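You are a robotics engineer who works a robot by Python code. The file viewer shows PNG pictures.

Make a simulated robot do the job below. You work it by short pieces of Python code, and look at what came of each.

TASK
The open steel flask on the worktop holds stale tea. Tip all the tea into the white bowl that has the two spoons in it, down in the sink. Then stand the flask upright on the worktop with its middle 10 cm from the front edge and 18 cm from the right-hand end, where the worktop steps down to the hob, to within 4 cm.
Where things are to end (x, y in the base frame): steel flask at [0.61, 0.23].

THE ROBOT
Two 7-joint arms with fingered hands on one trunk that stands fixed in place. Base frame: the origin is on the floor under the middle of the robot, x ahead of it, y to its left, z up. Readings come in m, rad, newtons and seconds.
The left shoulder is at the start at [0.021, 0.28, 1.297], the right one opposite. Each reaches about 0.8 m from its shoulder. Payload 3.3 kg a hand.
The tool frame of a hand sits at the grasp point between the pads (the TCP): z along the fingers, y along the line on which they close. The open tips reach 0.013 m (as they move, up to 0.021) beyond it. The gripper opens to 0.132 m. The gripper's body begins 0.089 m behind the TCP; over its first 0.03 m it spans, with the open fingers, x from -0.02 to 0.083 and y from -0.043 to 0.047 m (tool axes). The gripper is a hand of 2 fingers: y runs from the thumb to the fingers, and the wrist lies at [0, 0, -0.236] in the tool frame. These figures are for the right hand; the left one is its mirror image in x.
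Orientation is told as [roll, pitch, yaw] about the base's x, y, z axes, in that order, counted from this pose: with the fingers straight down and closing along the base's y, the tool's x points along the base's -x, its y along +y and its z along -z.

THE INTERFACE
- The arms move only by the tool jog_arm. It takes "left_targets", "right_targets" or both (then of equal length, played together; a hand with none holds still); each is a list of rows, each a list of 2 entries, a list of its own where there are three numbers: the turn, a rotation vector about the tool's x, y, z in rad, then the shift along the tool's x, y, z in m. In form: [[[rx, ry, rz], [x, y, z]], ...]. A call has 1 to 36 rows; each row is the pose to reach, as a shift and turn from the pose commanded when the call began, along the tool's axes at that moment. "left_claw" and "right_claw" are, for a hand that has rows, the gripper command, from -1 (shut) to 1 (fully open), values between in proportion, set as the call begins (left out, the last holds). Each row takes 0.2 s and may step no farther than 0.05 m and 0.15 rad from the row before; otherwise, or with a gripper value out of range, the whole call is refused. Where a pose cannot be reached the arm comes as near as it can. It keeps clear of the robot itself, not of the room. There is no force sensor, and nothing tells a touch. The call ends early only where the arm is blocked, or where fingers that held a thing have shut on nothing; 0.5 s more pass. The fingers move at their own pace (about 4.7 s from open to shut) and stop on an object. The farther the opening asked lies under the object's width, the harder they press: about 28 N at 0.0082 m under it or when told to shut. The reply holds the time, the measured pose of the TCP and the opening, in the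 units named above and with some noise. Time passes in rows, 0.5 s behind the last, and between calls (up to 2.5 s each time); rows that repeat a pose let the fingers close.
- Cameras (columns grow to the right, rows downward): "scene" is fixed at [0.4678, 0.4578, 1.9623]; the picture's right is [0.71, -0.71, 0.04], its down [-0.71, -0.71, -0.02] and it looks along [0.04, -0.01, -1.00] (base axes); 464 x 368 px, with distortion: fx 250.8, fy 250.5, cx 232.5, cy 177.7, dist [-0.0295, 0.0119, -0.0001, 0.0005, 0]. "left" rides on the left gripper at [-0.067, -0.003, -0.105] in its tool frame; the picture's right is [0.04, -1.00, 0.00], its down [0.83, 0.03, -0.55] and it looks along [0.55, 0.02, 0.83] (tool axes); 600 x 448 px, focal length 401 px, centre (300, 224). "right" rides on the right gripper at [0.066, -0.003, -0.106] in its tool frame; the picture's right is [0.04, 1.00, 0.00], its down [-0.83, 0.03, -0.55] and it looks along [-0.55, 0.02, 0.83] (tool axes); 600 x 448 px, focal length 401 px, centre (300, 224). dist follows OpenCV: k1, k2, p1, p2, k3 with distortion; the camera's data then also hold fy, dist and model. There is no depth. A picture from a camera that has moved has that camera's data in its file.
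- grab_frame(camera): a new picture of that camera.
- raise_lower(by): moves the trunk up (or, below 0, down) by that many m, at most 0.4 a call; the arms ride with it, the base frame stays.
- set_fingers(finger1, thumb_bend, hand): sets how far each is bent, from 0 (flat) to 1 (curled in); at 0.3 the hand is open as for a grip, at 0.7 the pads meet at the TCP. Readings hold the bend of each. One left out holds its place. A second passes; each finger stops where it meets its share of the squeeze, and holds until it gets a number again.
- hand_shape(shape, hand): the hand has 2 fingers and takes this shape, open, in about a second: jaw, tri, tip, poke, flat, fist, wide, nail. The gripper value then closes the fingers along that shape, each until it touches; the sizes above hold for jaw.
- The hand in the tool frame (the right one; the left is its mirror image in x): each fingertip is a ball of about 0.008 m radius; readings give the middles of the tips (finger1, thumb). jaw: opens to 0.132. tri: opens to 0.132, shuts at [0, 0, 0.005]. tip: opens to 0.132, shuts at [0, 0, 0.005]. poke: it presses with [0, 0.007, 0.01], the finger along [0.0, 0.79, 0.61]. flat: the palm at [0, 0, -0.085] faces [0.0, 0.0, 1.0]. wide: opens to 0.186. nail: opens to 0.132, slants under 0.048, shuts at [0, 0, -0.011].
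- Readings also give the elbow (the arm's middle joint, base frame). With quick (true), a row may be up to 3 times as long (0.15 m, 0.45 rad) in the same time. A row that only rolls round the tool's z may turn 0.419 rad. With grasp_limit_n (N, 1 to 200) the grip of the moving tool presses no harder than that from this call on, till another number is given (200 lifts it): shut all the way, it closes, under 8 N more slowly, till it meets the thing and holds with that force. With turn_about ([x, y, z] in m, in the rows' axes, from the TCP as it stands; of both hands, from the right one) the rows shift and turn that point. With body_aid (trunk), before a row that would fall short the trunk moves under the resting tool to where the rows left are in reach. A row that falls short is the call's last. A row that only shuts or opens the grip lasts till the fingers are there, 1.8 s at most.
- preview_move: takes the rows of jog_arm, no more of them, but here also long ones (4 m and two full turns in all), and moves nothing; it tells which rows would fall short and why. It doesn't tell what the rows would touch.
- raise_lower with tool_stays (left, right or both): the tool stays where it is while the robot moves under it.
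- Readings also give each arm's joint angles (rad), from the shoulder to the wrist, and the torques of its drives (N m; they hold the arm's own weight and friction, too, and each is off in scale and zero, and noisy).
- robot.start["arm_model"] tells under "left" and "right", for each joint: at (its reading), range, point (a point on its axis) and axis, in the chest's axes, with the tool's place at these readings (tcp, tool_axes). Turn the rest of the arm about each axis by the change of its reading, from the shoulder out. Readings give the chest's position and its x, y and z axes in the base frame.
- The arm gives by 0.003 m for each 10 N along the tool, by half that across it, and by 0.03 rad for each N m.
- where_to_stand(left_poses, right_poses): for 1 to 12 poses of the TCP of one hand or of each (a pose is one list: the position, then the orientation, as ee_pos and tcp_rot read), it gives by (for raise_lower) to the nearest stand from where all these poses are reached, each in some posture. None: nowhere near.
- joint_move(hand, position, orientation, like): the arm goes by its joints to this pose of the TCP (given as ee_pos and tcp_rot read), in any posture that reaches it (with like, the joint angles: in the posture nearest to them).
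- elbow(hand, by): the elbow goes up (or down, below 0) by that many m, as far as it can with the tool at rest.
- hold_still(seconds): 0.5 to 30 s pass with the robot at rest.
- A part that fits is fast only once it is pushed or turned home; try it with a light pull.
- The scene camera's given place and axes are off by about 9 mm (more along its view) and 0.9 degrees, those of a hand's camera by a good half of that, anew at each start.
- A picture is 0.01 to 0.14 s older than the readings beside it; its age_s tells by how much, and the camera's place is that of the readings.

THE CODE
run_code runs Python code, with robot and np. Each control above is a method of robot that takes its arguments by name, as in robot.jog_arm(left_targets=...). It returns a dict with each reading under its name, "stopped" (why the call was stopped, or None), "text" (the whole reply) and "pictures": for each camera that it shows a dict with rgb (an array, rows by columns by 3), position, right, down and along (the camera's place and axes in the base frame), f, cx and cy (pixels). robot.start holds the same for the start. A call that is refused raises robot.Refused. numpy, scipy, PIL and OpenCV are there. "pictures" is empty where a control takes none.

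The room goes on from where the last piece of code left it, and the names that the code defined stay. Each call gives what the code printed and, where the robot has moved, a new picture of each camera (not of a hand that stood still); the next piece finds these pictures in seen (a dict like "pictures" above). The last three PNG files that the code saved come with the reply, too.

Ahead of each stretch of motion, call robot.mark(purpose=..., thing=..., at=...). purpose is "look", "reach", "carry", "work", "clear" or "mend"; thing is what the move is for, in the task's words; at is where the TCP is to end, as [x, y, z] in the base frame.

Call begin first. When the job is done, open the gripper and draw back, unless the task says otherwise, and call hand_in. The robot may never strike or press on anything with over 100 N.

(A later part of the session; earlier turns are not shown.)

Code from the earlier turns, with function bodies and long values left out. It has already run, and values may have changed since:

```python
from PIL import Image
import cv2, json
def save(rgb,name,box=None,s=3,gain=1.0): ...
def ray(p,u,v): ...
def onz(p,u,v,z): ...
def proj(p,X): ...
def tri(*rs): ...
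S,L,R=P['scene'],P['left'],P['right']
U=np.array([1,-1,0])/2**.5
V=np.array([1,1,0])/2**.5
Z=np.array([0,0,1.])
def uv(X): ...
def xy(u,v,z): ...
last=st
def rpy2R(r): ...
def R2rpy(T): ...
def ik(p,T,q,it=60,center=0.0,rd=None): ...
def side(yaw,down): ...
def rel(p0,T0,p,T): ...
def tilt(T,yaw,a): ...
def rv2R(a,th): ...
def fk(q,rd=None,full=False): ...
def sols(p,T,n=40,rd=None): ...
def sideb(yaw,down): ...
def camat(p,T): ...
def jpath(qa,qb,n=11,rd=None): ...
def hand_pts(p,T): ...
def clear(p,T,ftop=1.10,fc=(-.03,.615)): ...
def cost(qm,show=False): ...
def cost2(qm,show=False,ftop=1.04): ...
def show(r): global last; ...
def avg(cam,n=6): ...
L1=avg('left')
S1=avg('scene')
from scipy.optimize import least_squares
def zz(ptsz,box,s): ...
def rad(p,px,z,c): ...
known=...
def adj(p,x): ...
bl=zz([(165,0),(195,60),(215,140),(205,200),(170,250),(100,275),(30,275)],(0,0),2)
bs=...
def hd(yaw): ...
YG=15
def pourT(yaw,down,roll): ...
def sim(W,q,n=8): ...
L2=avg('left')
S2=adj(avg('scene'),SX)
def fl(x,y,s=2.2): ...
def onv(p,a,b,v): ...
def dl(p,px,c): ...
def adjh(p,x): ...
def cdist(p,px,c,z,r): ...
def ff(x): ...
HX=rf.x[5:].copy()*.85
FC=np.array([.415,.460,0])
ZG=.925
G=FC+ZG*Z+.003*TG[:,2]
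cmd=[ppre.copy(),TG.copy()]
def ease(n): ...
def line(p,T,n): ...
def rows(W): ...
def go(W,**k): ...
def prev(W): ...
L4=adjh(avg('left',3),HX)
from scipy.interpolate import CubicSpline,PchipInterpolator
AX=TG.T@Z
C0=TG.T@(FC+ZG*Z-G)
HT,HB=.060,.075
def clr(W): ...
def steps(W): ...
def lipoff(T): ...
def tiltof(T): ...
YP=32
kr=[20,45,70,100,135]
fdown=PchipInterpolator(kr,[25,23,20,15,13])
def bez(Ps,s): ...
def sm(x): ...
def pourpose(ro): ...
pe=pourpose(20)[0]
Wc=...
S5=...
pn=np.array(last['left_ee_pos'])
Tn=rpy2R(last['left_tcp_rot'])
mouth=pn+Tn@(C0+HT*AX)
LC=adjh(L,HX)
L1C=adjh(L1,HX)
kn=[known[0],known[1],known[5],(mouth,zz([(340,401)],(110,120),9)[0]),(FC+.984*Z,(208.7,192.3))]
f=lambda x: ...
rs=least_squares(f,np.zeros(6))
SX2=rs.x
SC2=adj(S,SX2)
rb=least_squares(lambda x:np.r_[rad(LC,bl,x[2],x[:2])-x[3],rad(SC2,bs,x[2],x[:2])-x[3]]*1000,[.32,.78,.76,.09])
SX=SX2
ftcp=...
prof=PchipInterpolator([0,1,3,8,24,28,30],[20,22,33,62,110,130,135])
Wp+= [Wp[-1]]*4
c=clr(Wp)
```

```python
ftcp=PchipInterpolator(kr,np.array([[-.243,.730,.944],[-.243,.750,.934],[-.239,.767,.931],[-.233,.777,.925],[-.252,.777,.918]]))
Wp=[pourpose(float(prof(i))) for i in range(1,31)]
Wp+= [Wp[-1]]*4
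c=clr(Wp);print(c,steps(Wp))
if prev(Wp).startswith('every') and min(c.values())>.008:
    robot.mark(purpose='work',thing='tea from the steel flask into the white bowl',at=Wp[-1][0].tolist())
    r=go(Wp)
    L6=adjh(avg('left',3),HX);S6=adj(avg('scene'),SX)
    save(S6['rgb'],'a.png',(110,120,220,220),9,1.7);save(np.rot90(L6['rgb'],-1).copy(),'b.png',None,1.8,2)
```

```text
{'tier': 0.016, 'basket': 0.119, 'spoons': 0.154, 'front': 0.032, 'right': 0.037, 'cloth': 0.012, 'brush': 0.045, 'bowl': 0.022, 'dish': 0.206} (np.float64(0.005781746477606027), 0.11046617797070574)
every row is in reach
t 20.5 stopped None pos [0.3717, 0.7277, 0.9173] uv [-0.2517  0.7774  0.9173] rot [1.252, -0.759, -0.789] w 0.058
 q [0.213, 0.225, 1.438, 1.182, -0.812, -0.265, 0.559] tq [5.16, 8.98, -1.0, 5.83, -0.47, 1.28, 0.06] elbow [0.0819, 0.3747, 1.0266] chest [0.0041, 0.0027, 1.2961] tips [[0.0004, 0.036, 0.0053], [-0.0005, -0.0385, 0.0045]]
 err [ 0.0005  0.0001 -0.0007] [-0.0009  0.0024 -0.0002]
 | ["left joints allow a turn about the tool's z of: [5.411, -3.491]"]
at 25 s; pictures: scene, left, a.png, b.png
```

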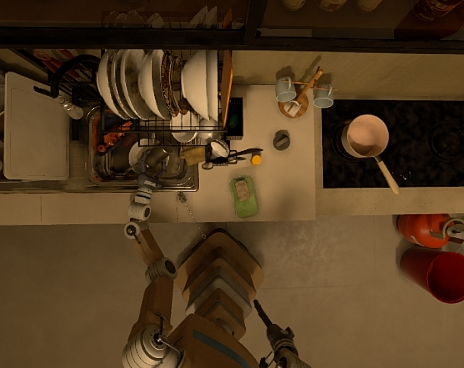

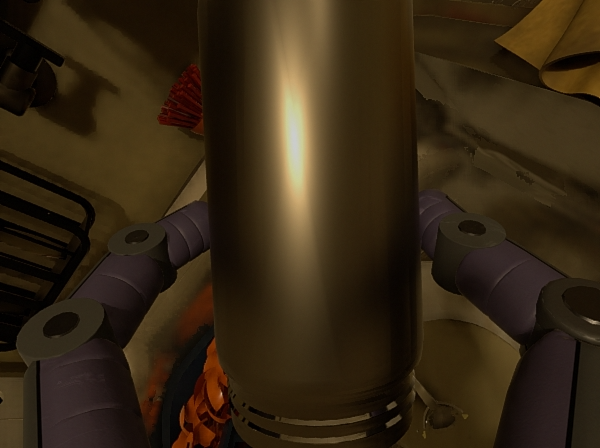

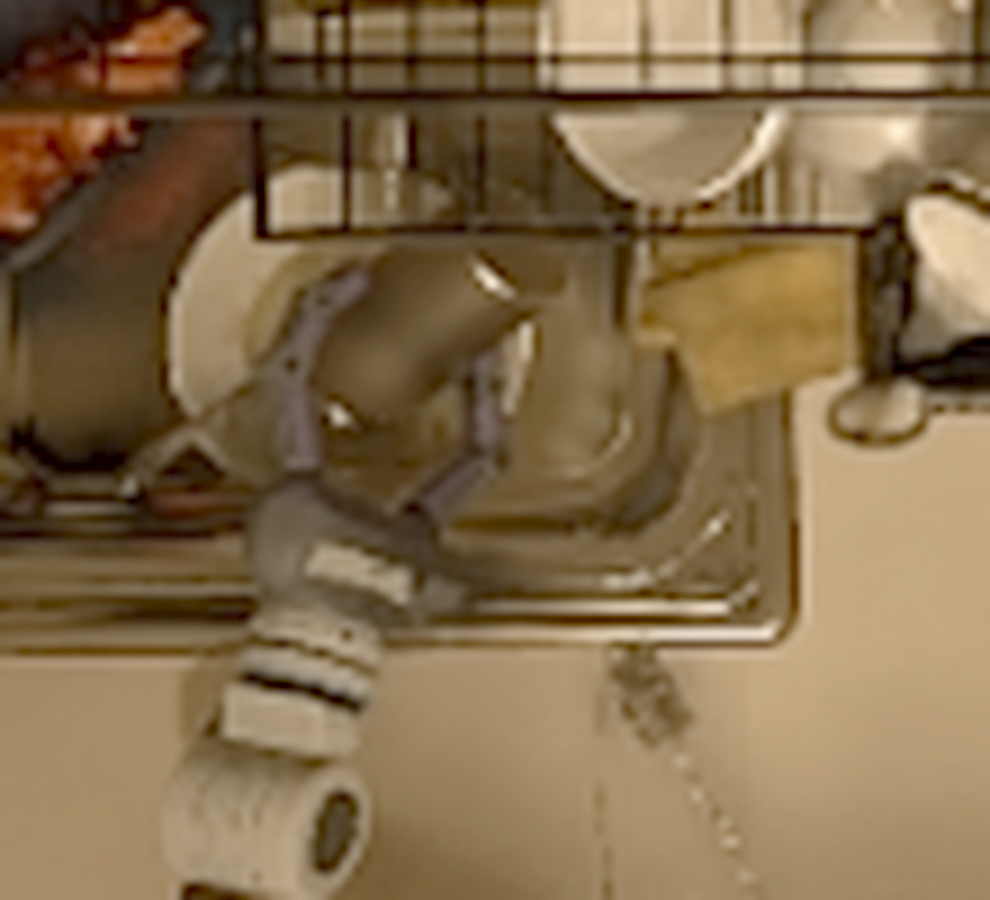

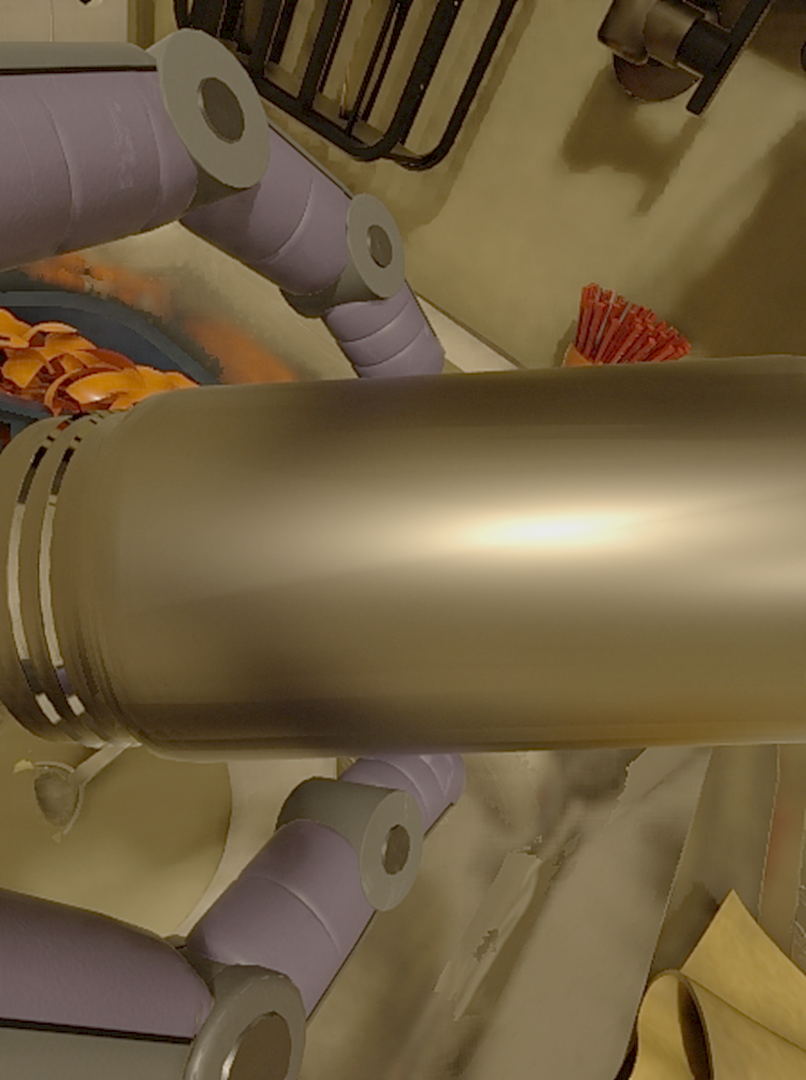

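```python
YT=22;TT=sideb(YT,25)
GT=np.array([.607,.23,ZG])-TT@C0
rolls=[132,125.5,117.5,109.3,101.1,93,85,77,68.8,60.6,52.4,44.2,36,28,20]
Wr=[pourpose(x) for x in rolls]
K=np.array([Wr[-1][0],xy(-.225,.70,.964),xy(-.16,.65,.99),xy(-.03,.607,1.012),xy(.10,.595,1.017),xy(.21,.592,1.012),GT+xy(-.009,0,.055),GT+.012*Z])
d=np.r_[0,np.cumsum(np.linalg.norm(np.diff(K,axis=0),axis=1))];cs=PchipInterpolator(d,K)
sp=np.array([.014,.02,.027,.033,.038,.041,.042,.042,.042,.042,.042,.041,.038,.034,.029,.025,.021,.017,.013,.008,.003]);sp*=d[-1]/sp.sum()
ro2=[13,7.5,3.5,1]+[0]*17
for s,ro in zip(np.cumsum(sp),ro2): Wr.append((cs(min(s,d[-1])),pourT(YP+(YT-YP)*sm(s/.3),25,ro)))
c=clr(Wr);print(len(Wr),c,steps(Wr))
if prev(Wr).startswith('every') and min(v for k,v in c.items() if k not in('front','right'))>.008:
    robot.mark(purpose='carry',thing='steel flask',at=GT.tolist())
    r=go(Wr)
    L7=adjh(avg('left',3),HX);S7=adj(avg('scene'),SX)
    save(S7['rgb'],'a.png',(90,110,210,220),9,1.7);save(S7['rgb'],'b.png',(220,150,330,250),9,1.7)
```

```text
36 {'tier': 0.016, 'basket': 0.075, 'spoons': 0.054, 'front': 0.002, 'right': 0.011, 'cloth': 0.012, 'brush': 0.03, 'bowl': 0.022, 'dish': 0.021} (np.float64(0.042800674379331445), 0.1449530256903564)
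every row is in reach
t 36.8 stopped None pos [0.6108, 0.2291, 0.9376] uv [0.2699 0.5939 0.9376] rot [-0.005, 1.136, -2.764] w 0.058
 q [0.478, -0.119, -0.581, 1.141, 0.915, -0.578, -1.489] tq [11.7, -3.77, -0.1, 5.86, 0.2, 1.11, -0.04] elbow [0.1754, 0.2304, 1.0502] chest [0.0061, 0.0, 1.2966] tips [[0.0004, 0.036, 0.0053], [-0.0005, -0.0385, 0.0045]]
 err [ 0.0013 -0.0019  0.0019] [ 0.0025 -0.0006 -0.0018]
 | ["left joints allow a turn about the tool's z of: [4.887, 0.0]"]
at 41 s; pictures: scene, left, a.png, b.png
```

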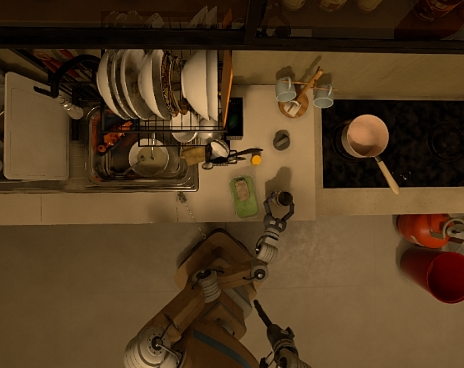

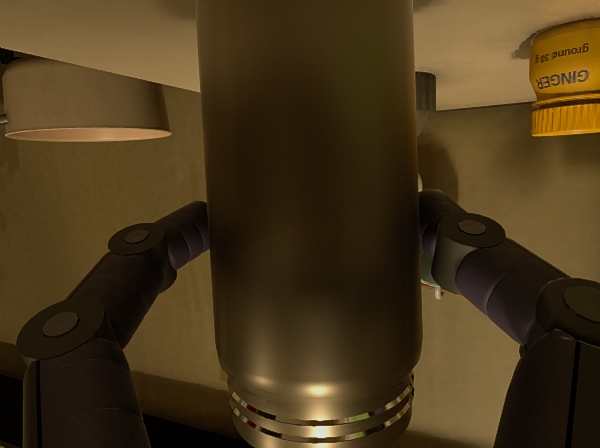

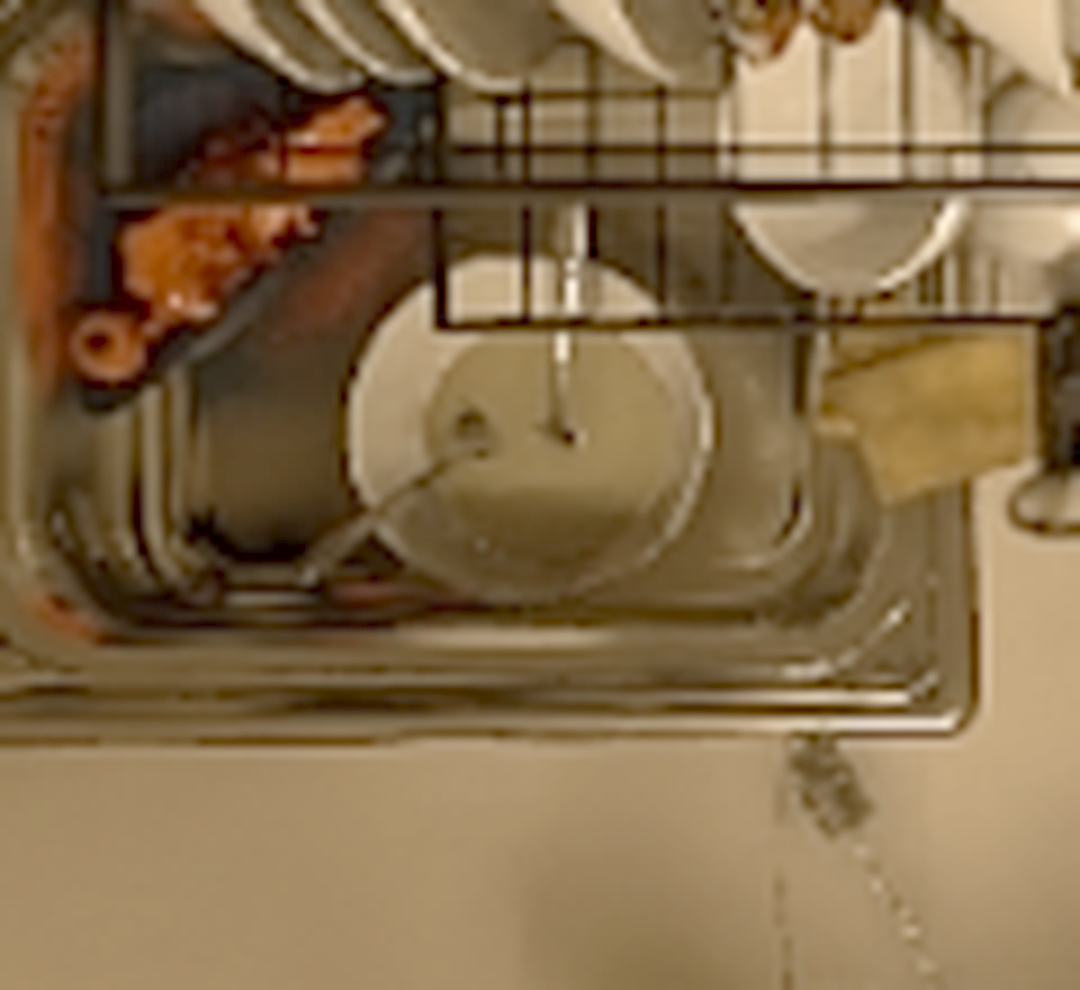

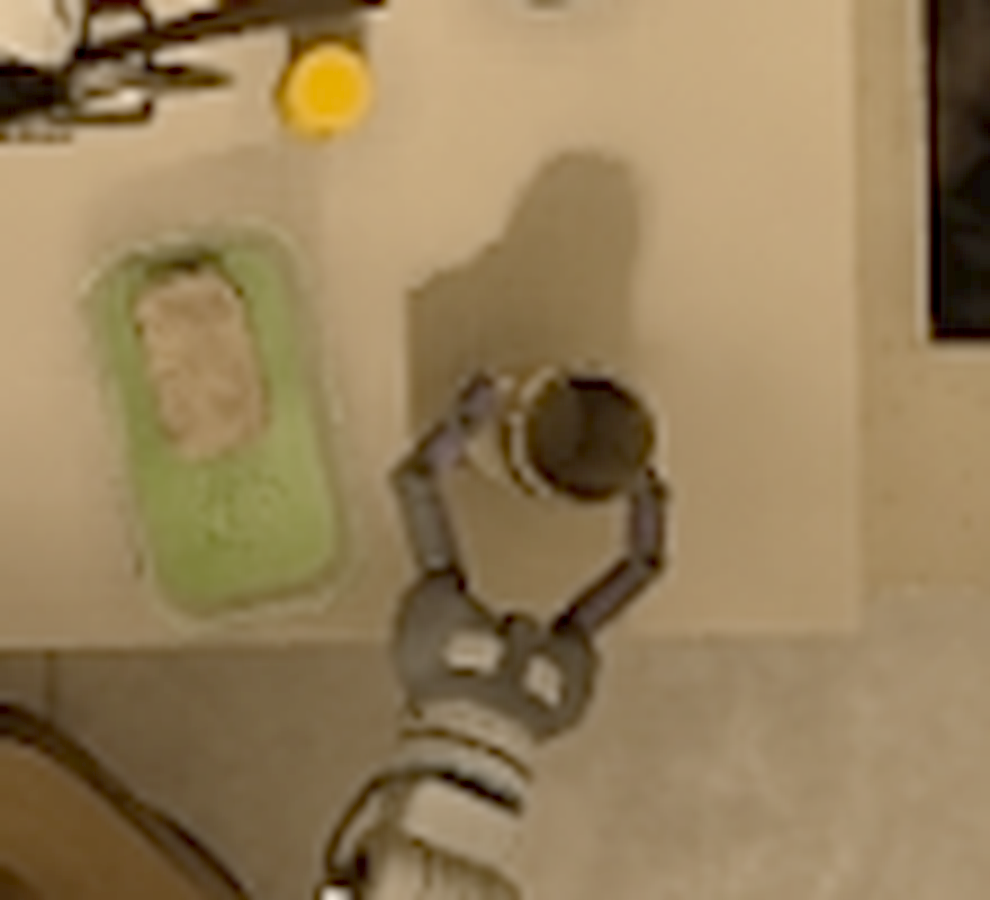

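```python
print(S1['rgb'][192,201:217].tolist());print(S7['rgb'][198,277:293].tolist())
a=Image.fromarray(S1['rgb']).crop((196,180,222,206));b=Image.fromarray(S7['rgb']).crop((272,185,298,211))
save(np.hstack([np.array(a),np.array(b)]),'a.png',None,20,2.2)
save(np.hstack([S2['rgb'][130:185,120:175],S7['rgb'][130:185,120:175]]),'b.png',None,11,1.6)
save(np.hstack([L4['rgb'][300:,190:440],L7['rgb'][300:,190:440]]),'c.png',None,2.5,1.8)
```

```text
[[65, 44, 18], [32, 17, 1], [20, 8, 0], [19, 7, 0], [22, 8, 2], [23, 7, 2], [24, 8, 3], [25, 8, 3], [26, 9, 3], [26, 8, 2], [27, 8, 3], [27, 8, 3], [27, 9, 4], [26, 8, 1], [26, 9, 0], [56, 36, 14]]
[[83, 65, 44], [42, 26, 8], [27, 14, 1], [27, 16, 5], [25, 15, 4], [25, 15, 5], [24, 15, 6], [20, 11, 3], [16, 8, 1], [18, 10, 2], [22, 12, 4], [25, 15, 5], [29, 18, 6], [31, 19, 5], [36, 20, 2], [46, 26, 1]]
at 41 s; pictures: a.png, b.png, c.png
```

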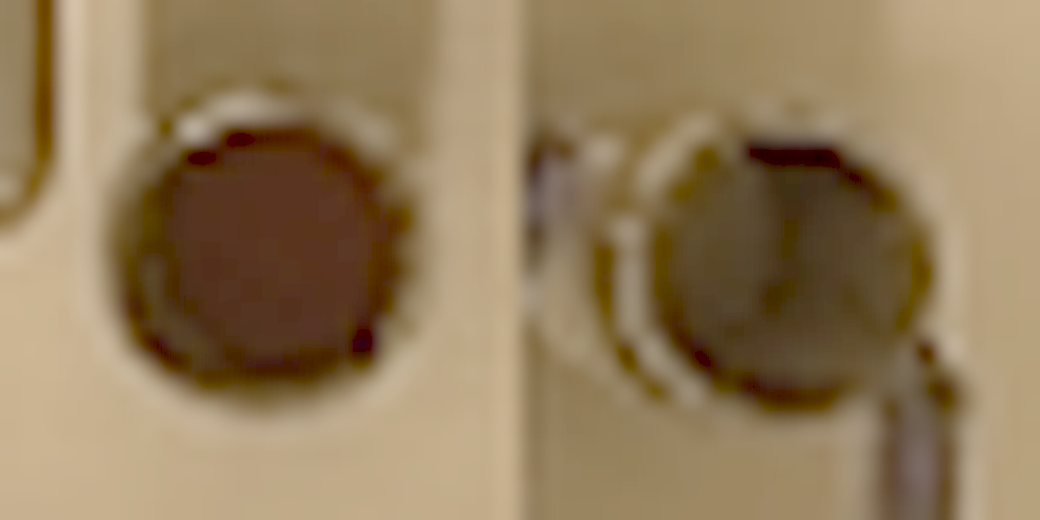

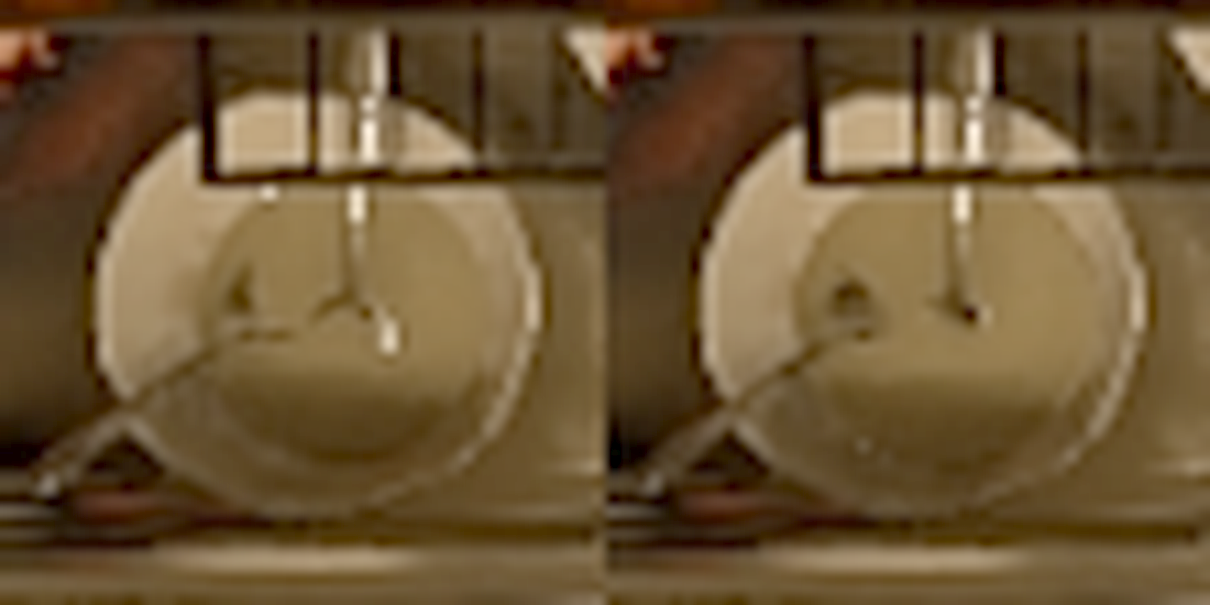

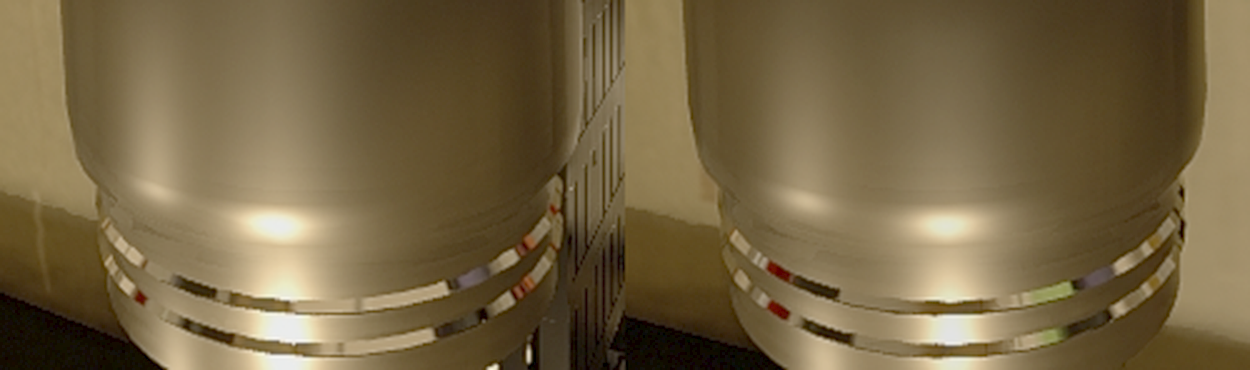

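```python
W=line(GT-.002*Z,TT,4)
if prev(W+[(GT-.11*TT[:,2]+.01*Z,TT)]).startswith('every'):
    r=go(W)
```

```text
every row is in reach
t 46.0 stopped None pos [0.61, 0.2302, 0.9237] uv [0.2686 0.5941 0.9237] rot [-0.003, 1.136, -2.764] w 0.058
 q [0.475, -0.124, -0.574, 1.086, 0.887, -0.536, -1.443] tq [11.62, -3.41, -0.16, 6.03, 0.16, 1.1, 0.01] elbow [0.1747, 0.228, 1.0533] chest [0.0061, 0.0, 1.2966] tips [[0.0004, 0.036, 0.0053], [-0.0005, -0.0385, 0.0045]]
 err [ 0.0005 -0.0008  0.002 ] [ 0.0017 -0.001  -0.0037]
 | ["left joints allow a turn about the tool's z of: [4.887, 0.0]"]
at 46 s; pictures: scene, left
```

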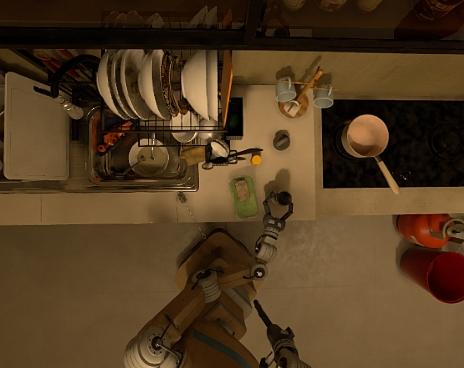

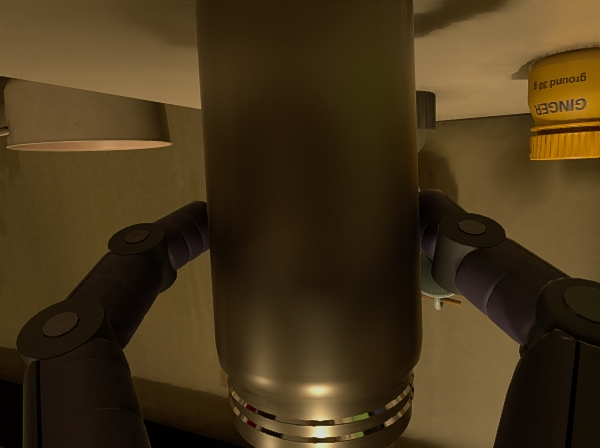

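```python
pb=cmd[0]-.115*TT[:,2]+.005*Z
robot.mark(purpose='clear',thing='steel flask',at=pb.tolist())
r=go([(cmd[0].copy(),cmd[1].copy())],left_claw=1)
if r['left_width']>.09:
    r=go(line(pb,TT,7))
L8=adjh(avg('left',3),HX);S8=adj(avg('scene'),SX)
im=L8['rgb'].copy()
for z,rr in ((.984,.030),(.925,.032)):
    for t in np.linspace(0,6.28,60):
        a,b=proj(L8,np.array([.61+rr*np.cos(t),.23+rr*np.sin(t),z]));cv2.circle(im,(int(round(a)),int(round(b))),0,(0,255,0))
save(im[::-1,::-1].copy(),'a.png',None,2,1.7)
save(S8['rgb'],'b.png',(220,150,330,250),9,1.7)
save(np.vstack([S1['rgb'][40:245,0:420],S8['rgb'][40:245,0:420]]),'c.png',None,3,1.5)
```

```text
t 48.4 stopped None pos [0.6119, 0.2297, 0.9245] uv [0.2703 0.5951 0.9245] rot [-0.003, 1.139, -2.765] w 0.1318
 q [0.475, -0.122, -0.574, 1.087, 0.887, -0.538, -1.445] tq [11.03, -3.96, -0.1, 5.01, 0.17, 0.76, 0.01] elbow [0.1747, 0.228, 1.0533] chest [0.0058, -0.0001, 1.2966] tips [[0.0001, 0.0743, 0.0045], [-0.0006, -0.075, 0.0053]]
 err [ 0.0024 -0.0013  0.0028] [ 0.0029 -0.0037 -0.0047]
 | ["left joints allow a turn about the tool's z of: [4.887, 0.0]"]
t 50.5 stopped None pos [0.5125, 0.1907, 0.9787] uv [0.2275 0.4972 0.9787] rot [0.003, 1.136, -2.759] w 0.132
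 q [0.332, -0.106, -0.878, 1.595, 1.442, -0.679, -1.88] tq [8.36, -5.38, 0.31, 4.28, -0.31, 0.8, 0.0] elbow [0.1299, 0.2289, 1.0305] chest [0.0054, 0.0011, 1.2962] tips [[-0.0004, 0.0735, 0.006], [-0.0006, -0.075, 0.0053]]
 err [-0.0004 -0.0013  0.0034] [-0.0006 -0.0019 -0.0041]
 | ["left joints allow a turn about the tool's z of: [1.047, 0.0]"]
at 55 s; pictures: scene, left, a.png, b.png, c.png
```

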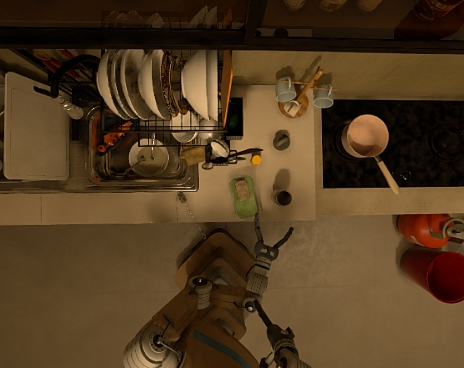

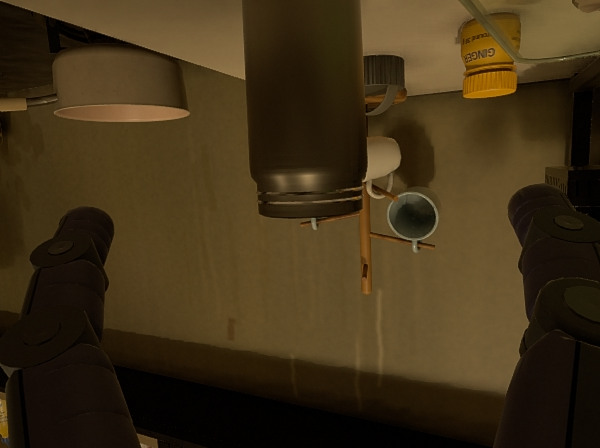

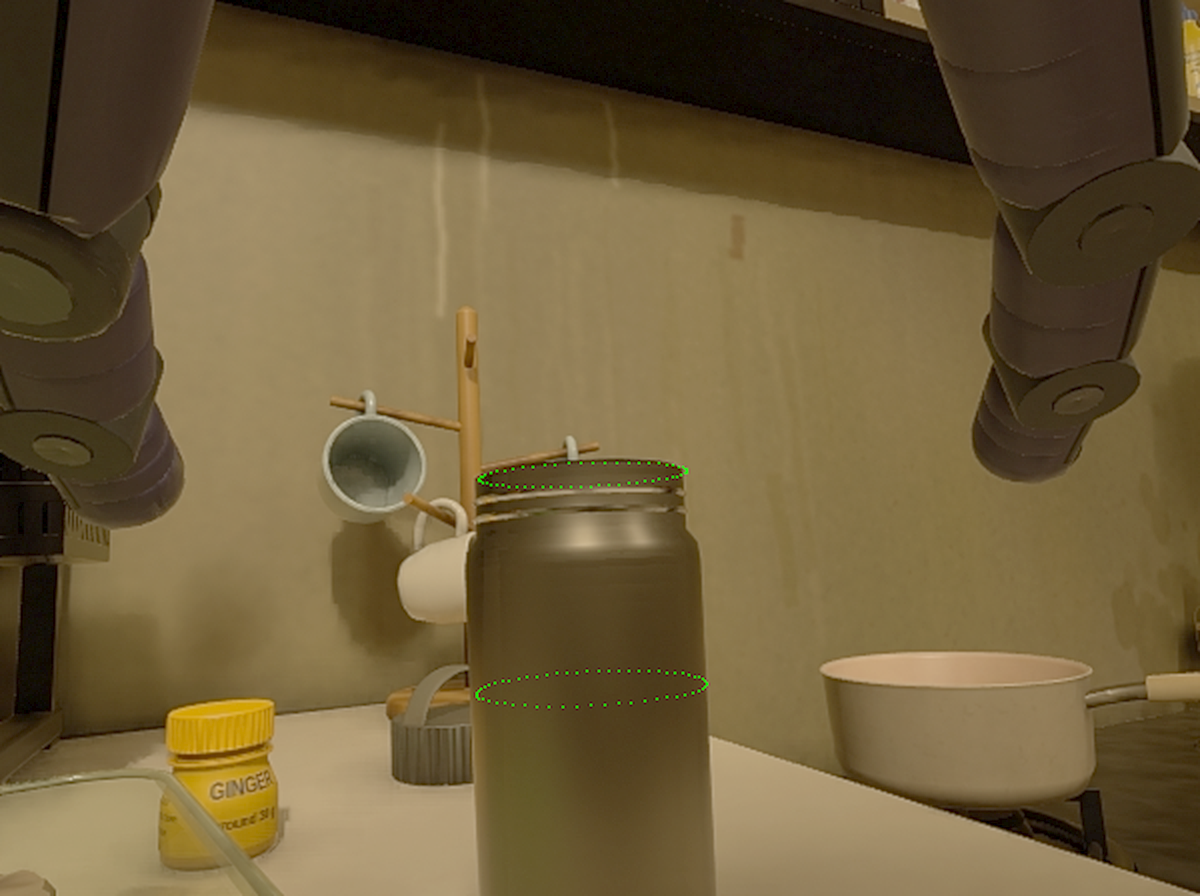

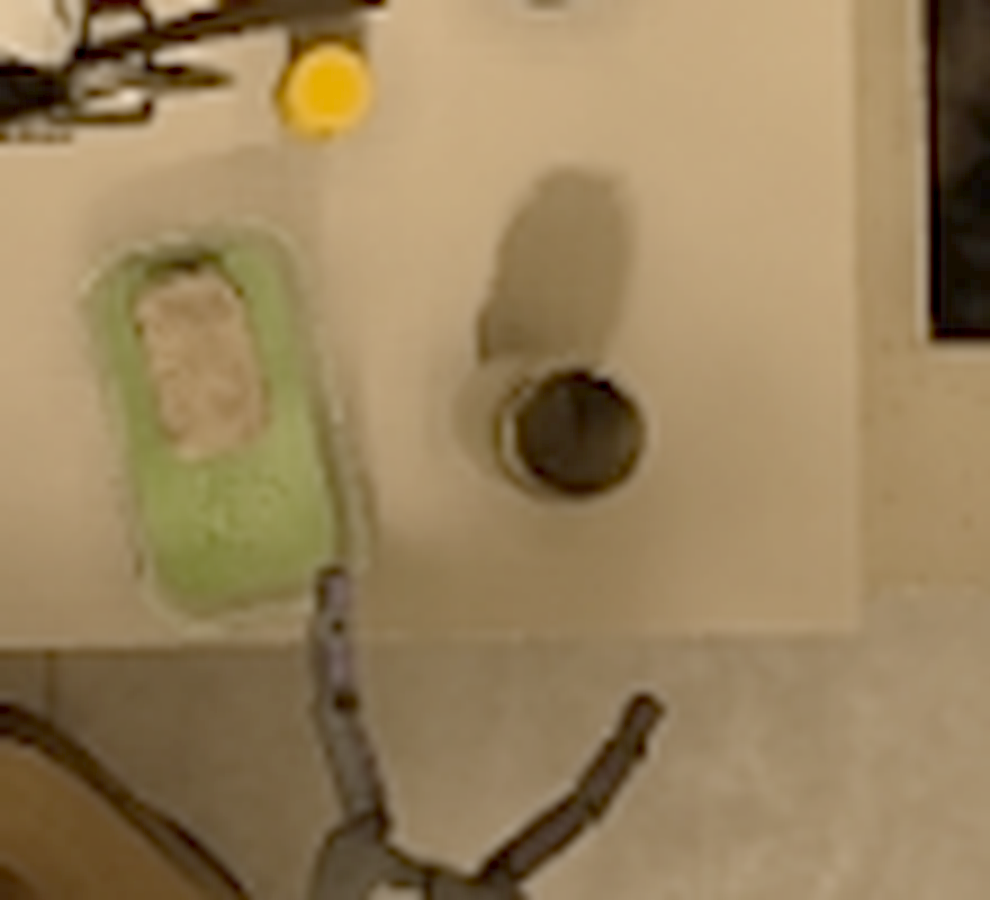

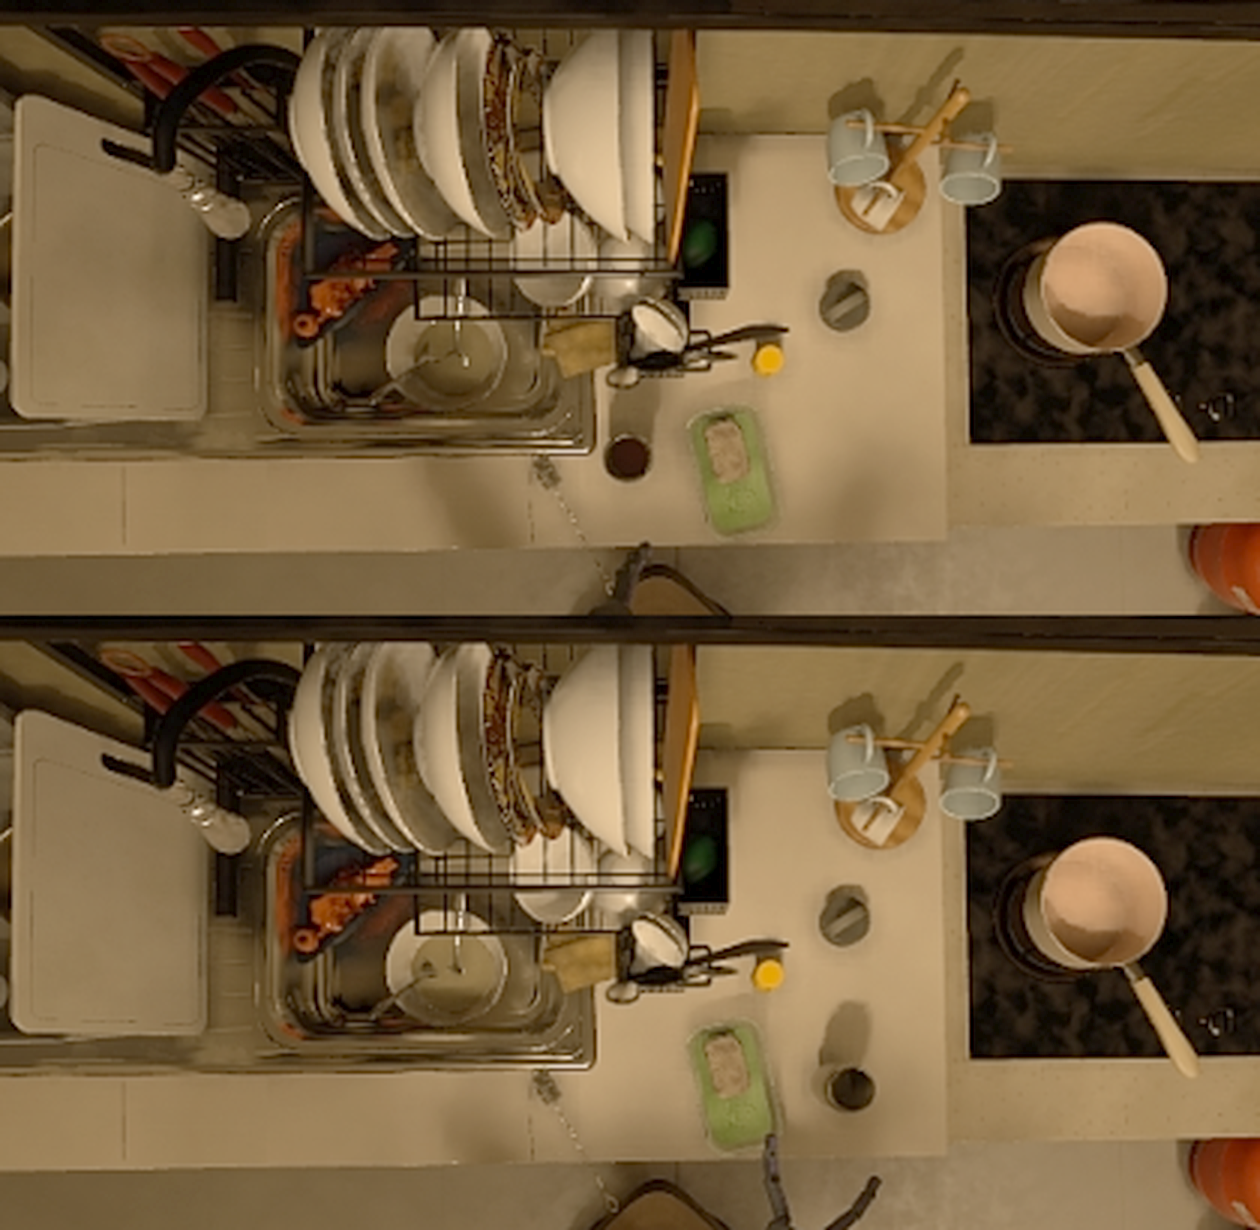

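```python
m=onz(S8,*zz([(576,433)],(220,150),9)[0],.984);e=onz(S8,*zz([(540,637)],(220,150),9)[0],.85);s_=onz(S8,*zz([(860,420)],(220,150),9)[0],.85)
print('flask',m,'from front',(m-e)@V,'from right end',(s_-m)@U)
```

```text
flask [0.608  0.2313 0.984 ] from front 0.11051435355794265 from right end 0.1789573326479159
at 55 s; pictures: none, as the robot has not moved
```

Request:
hand_in()

```text
Handed in.
```

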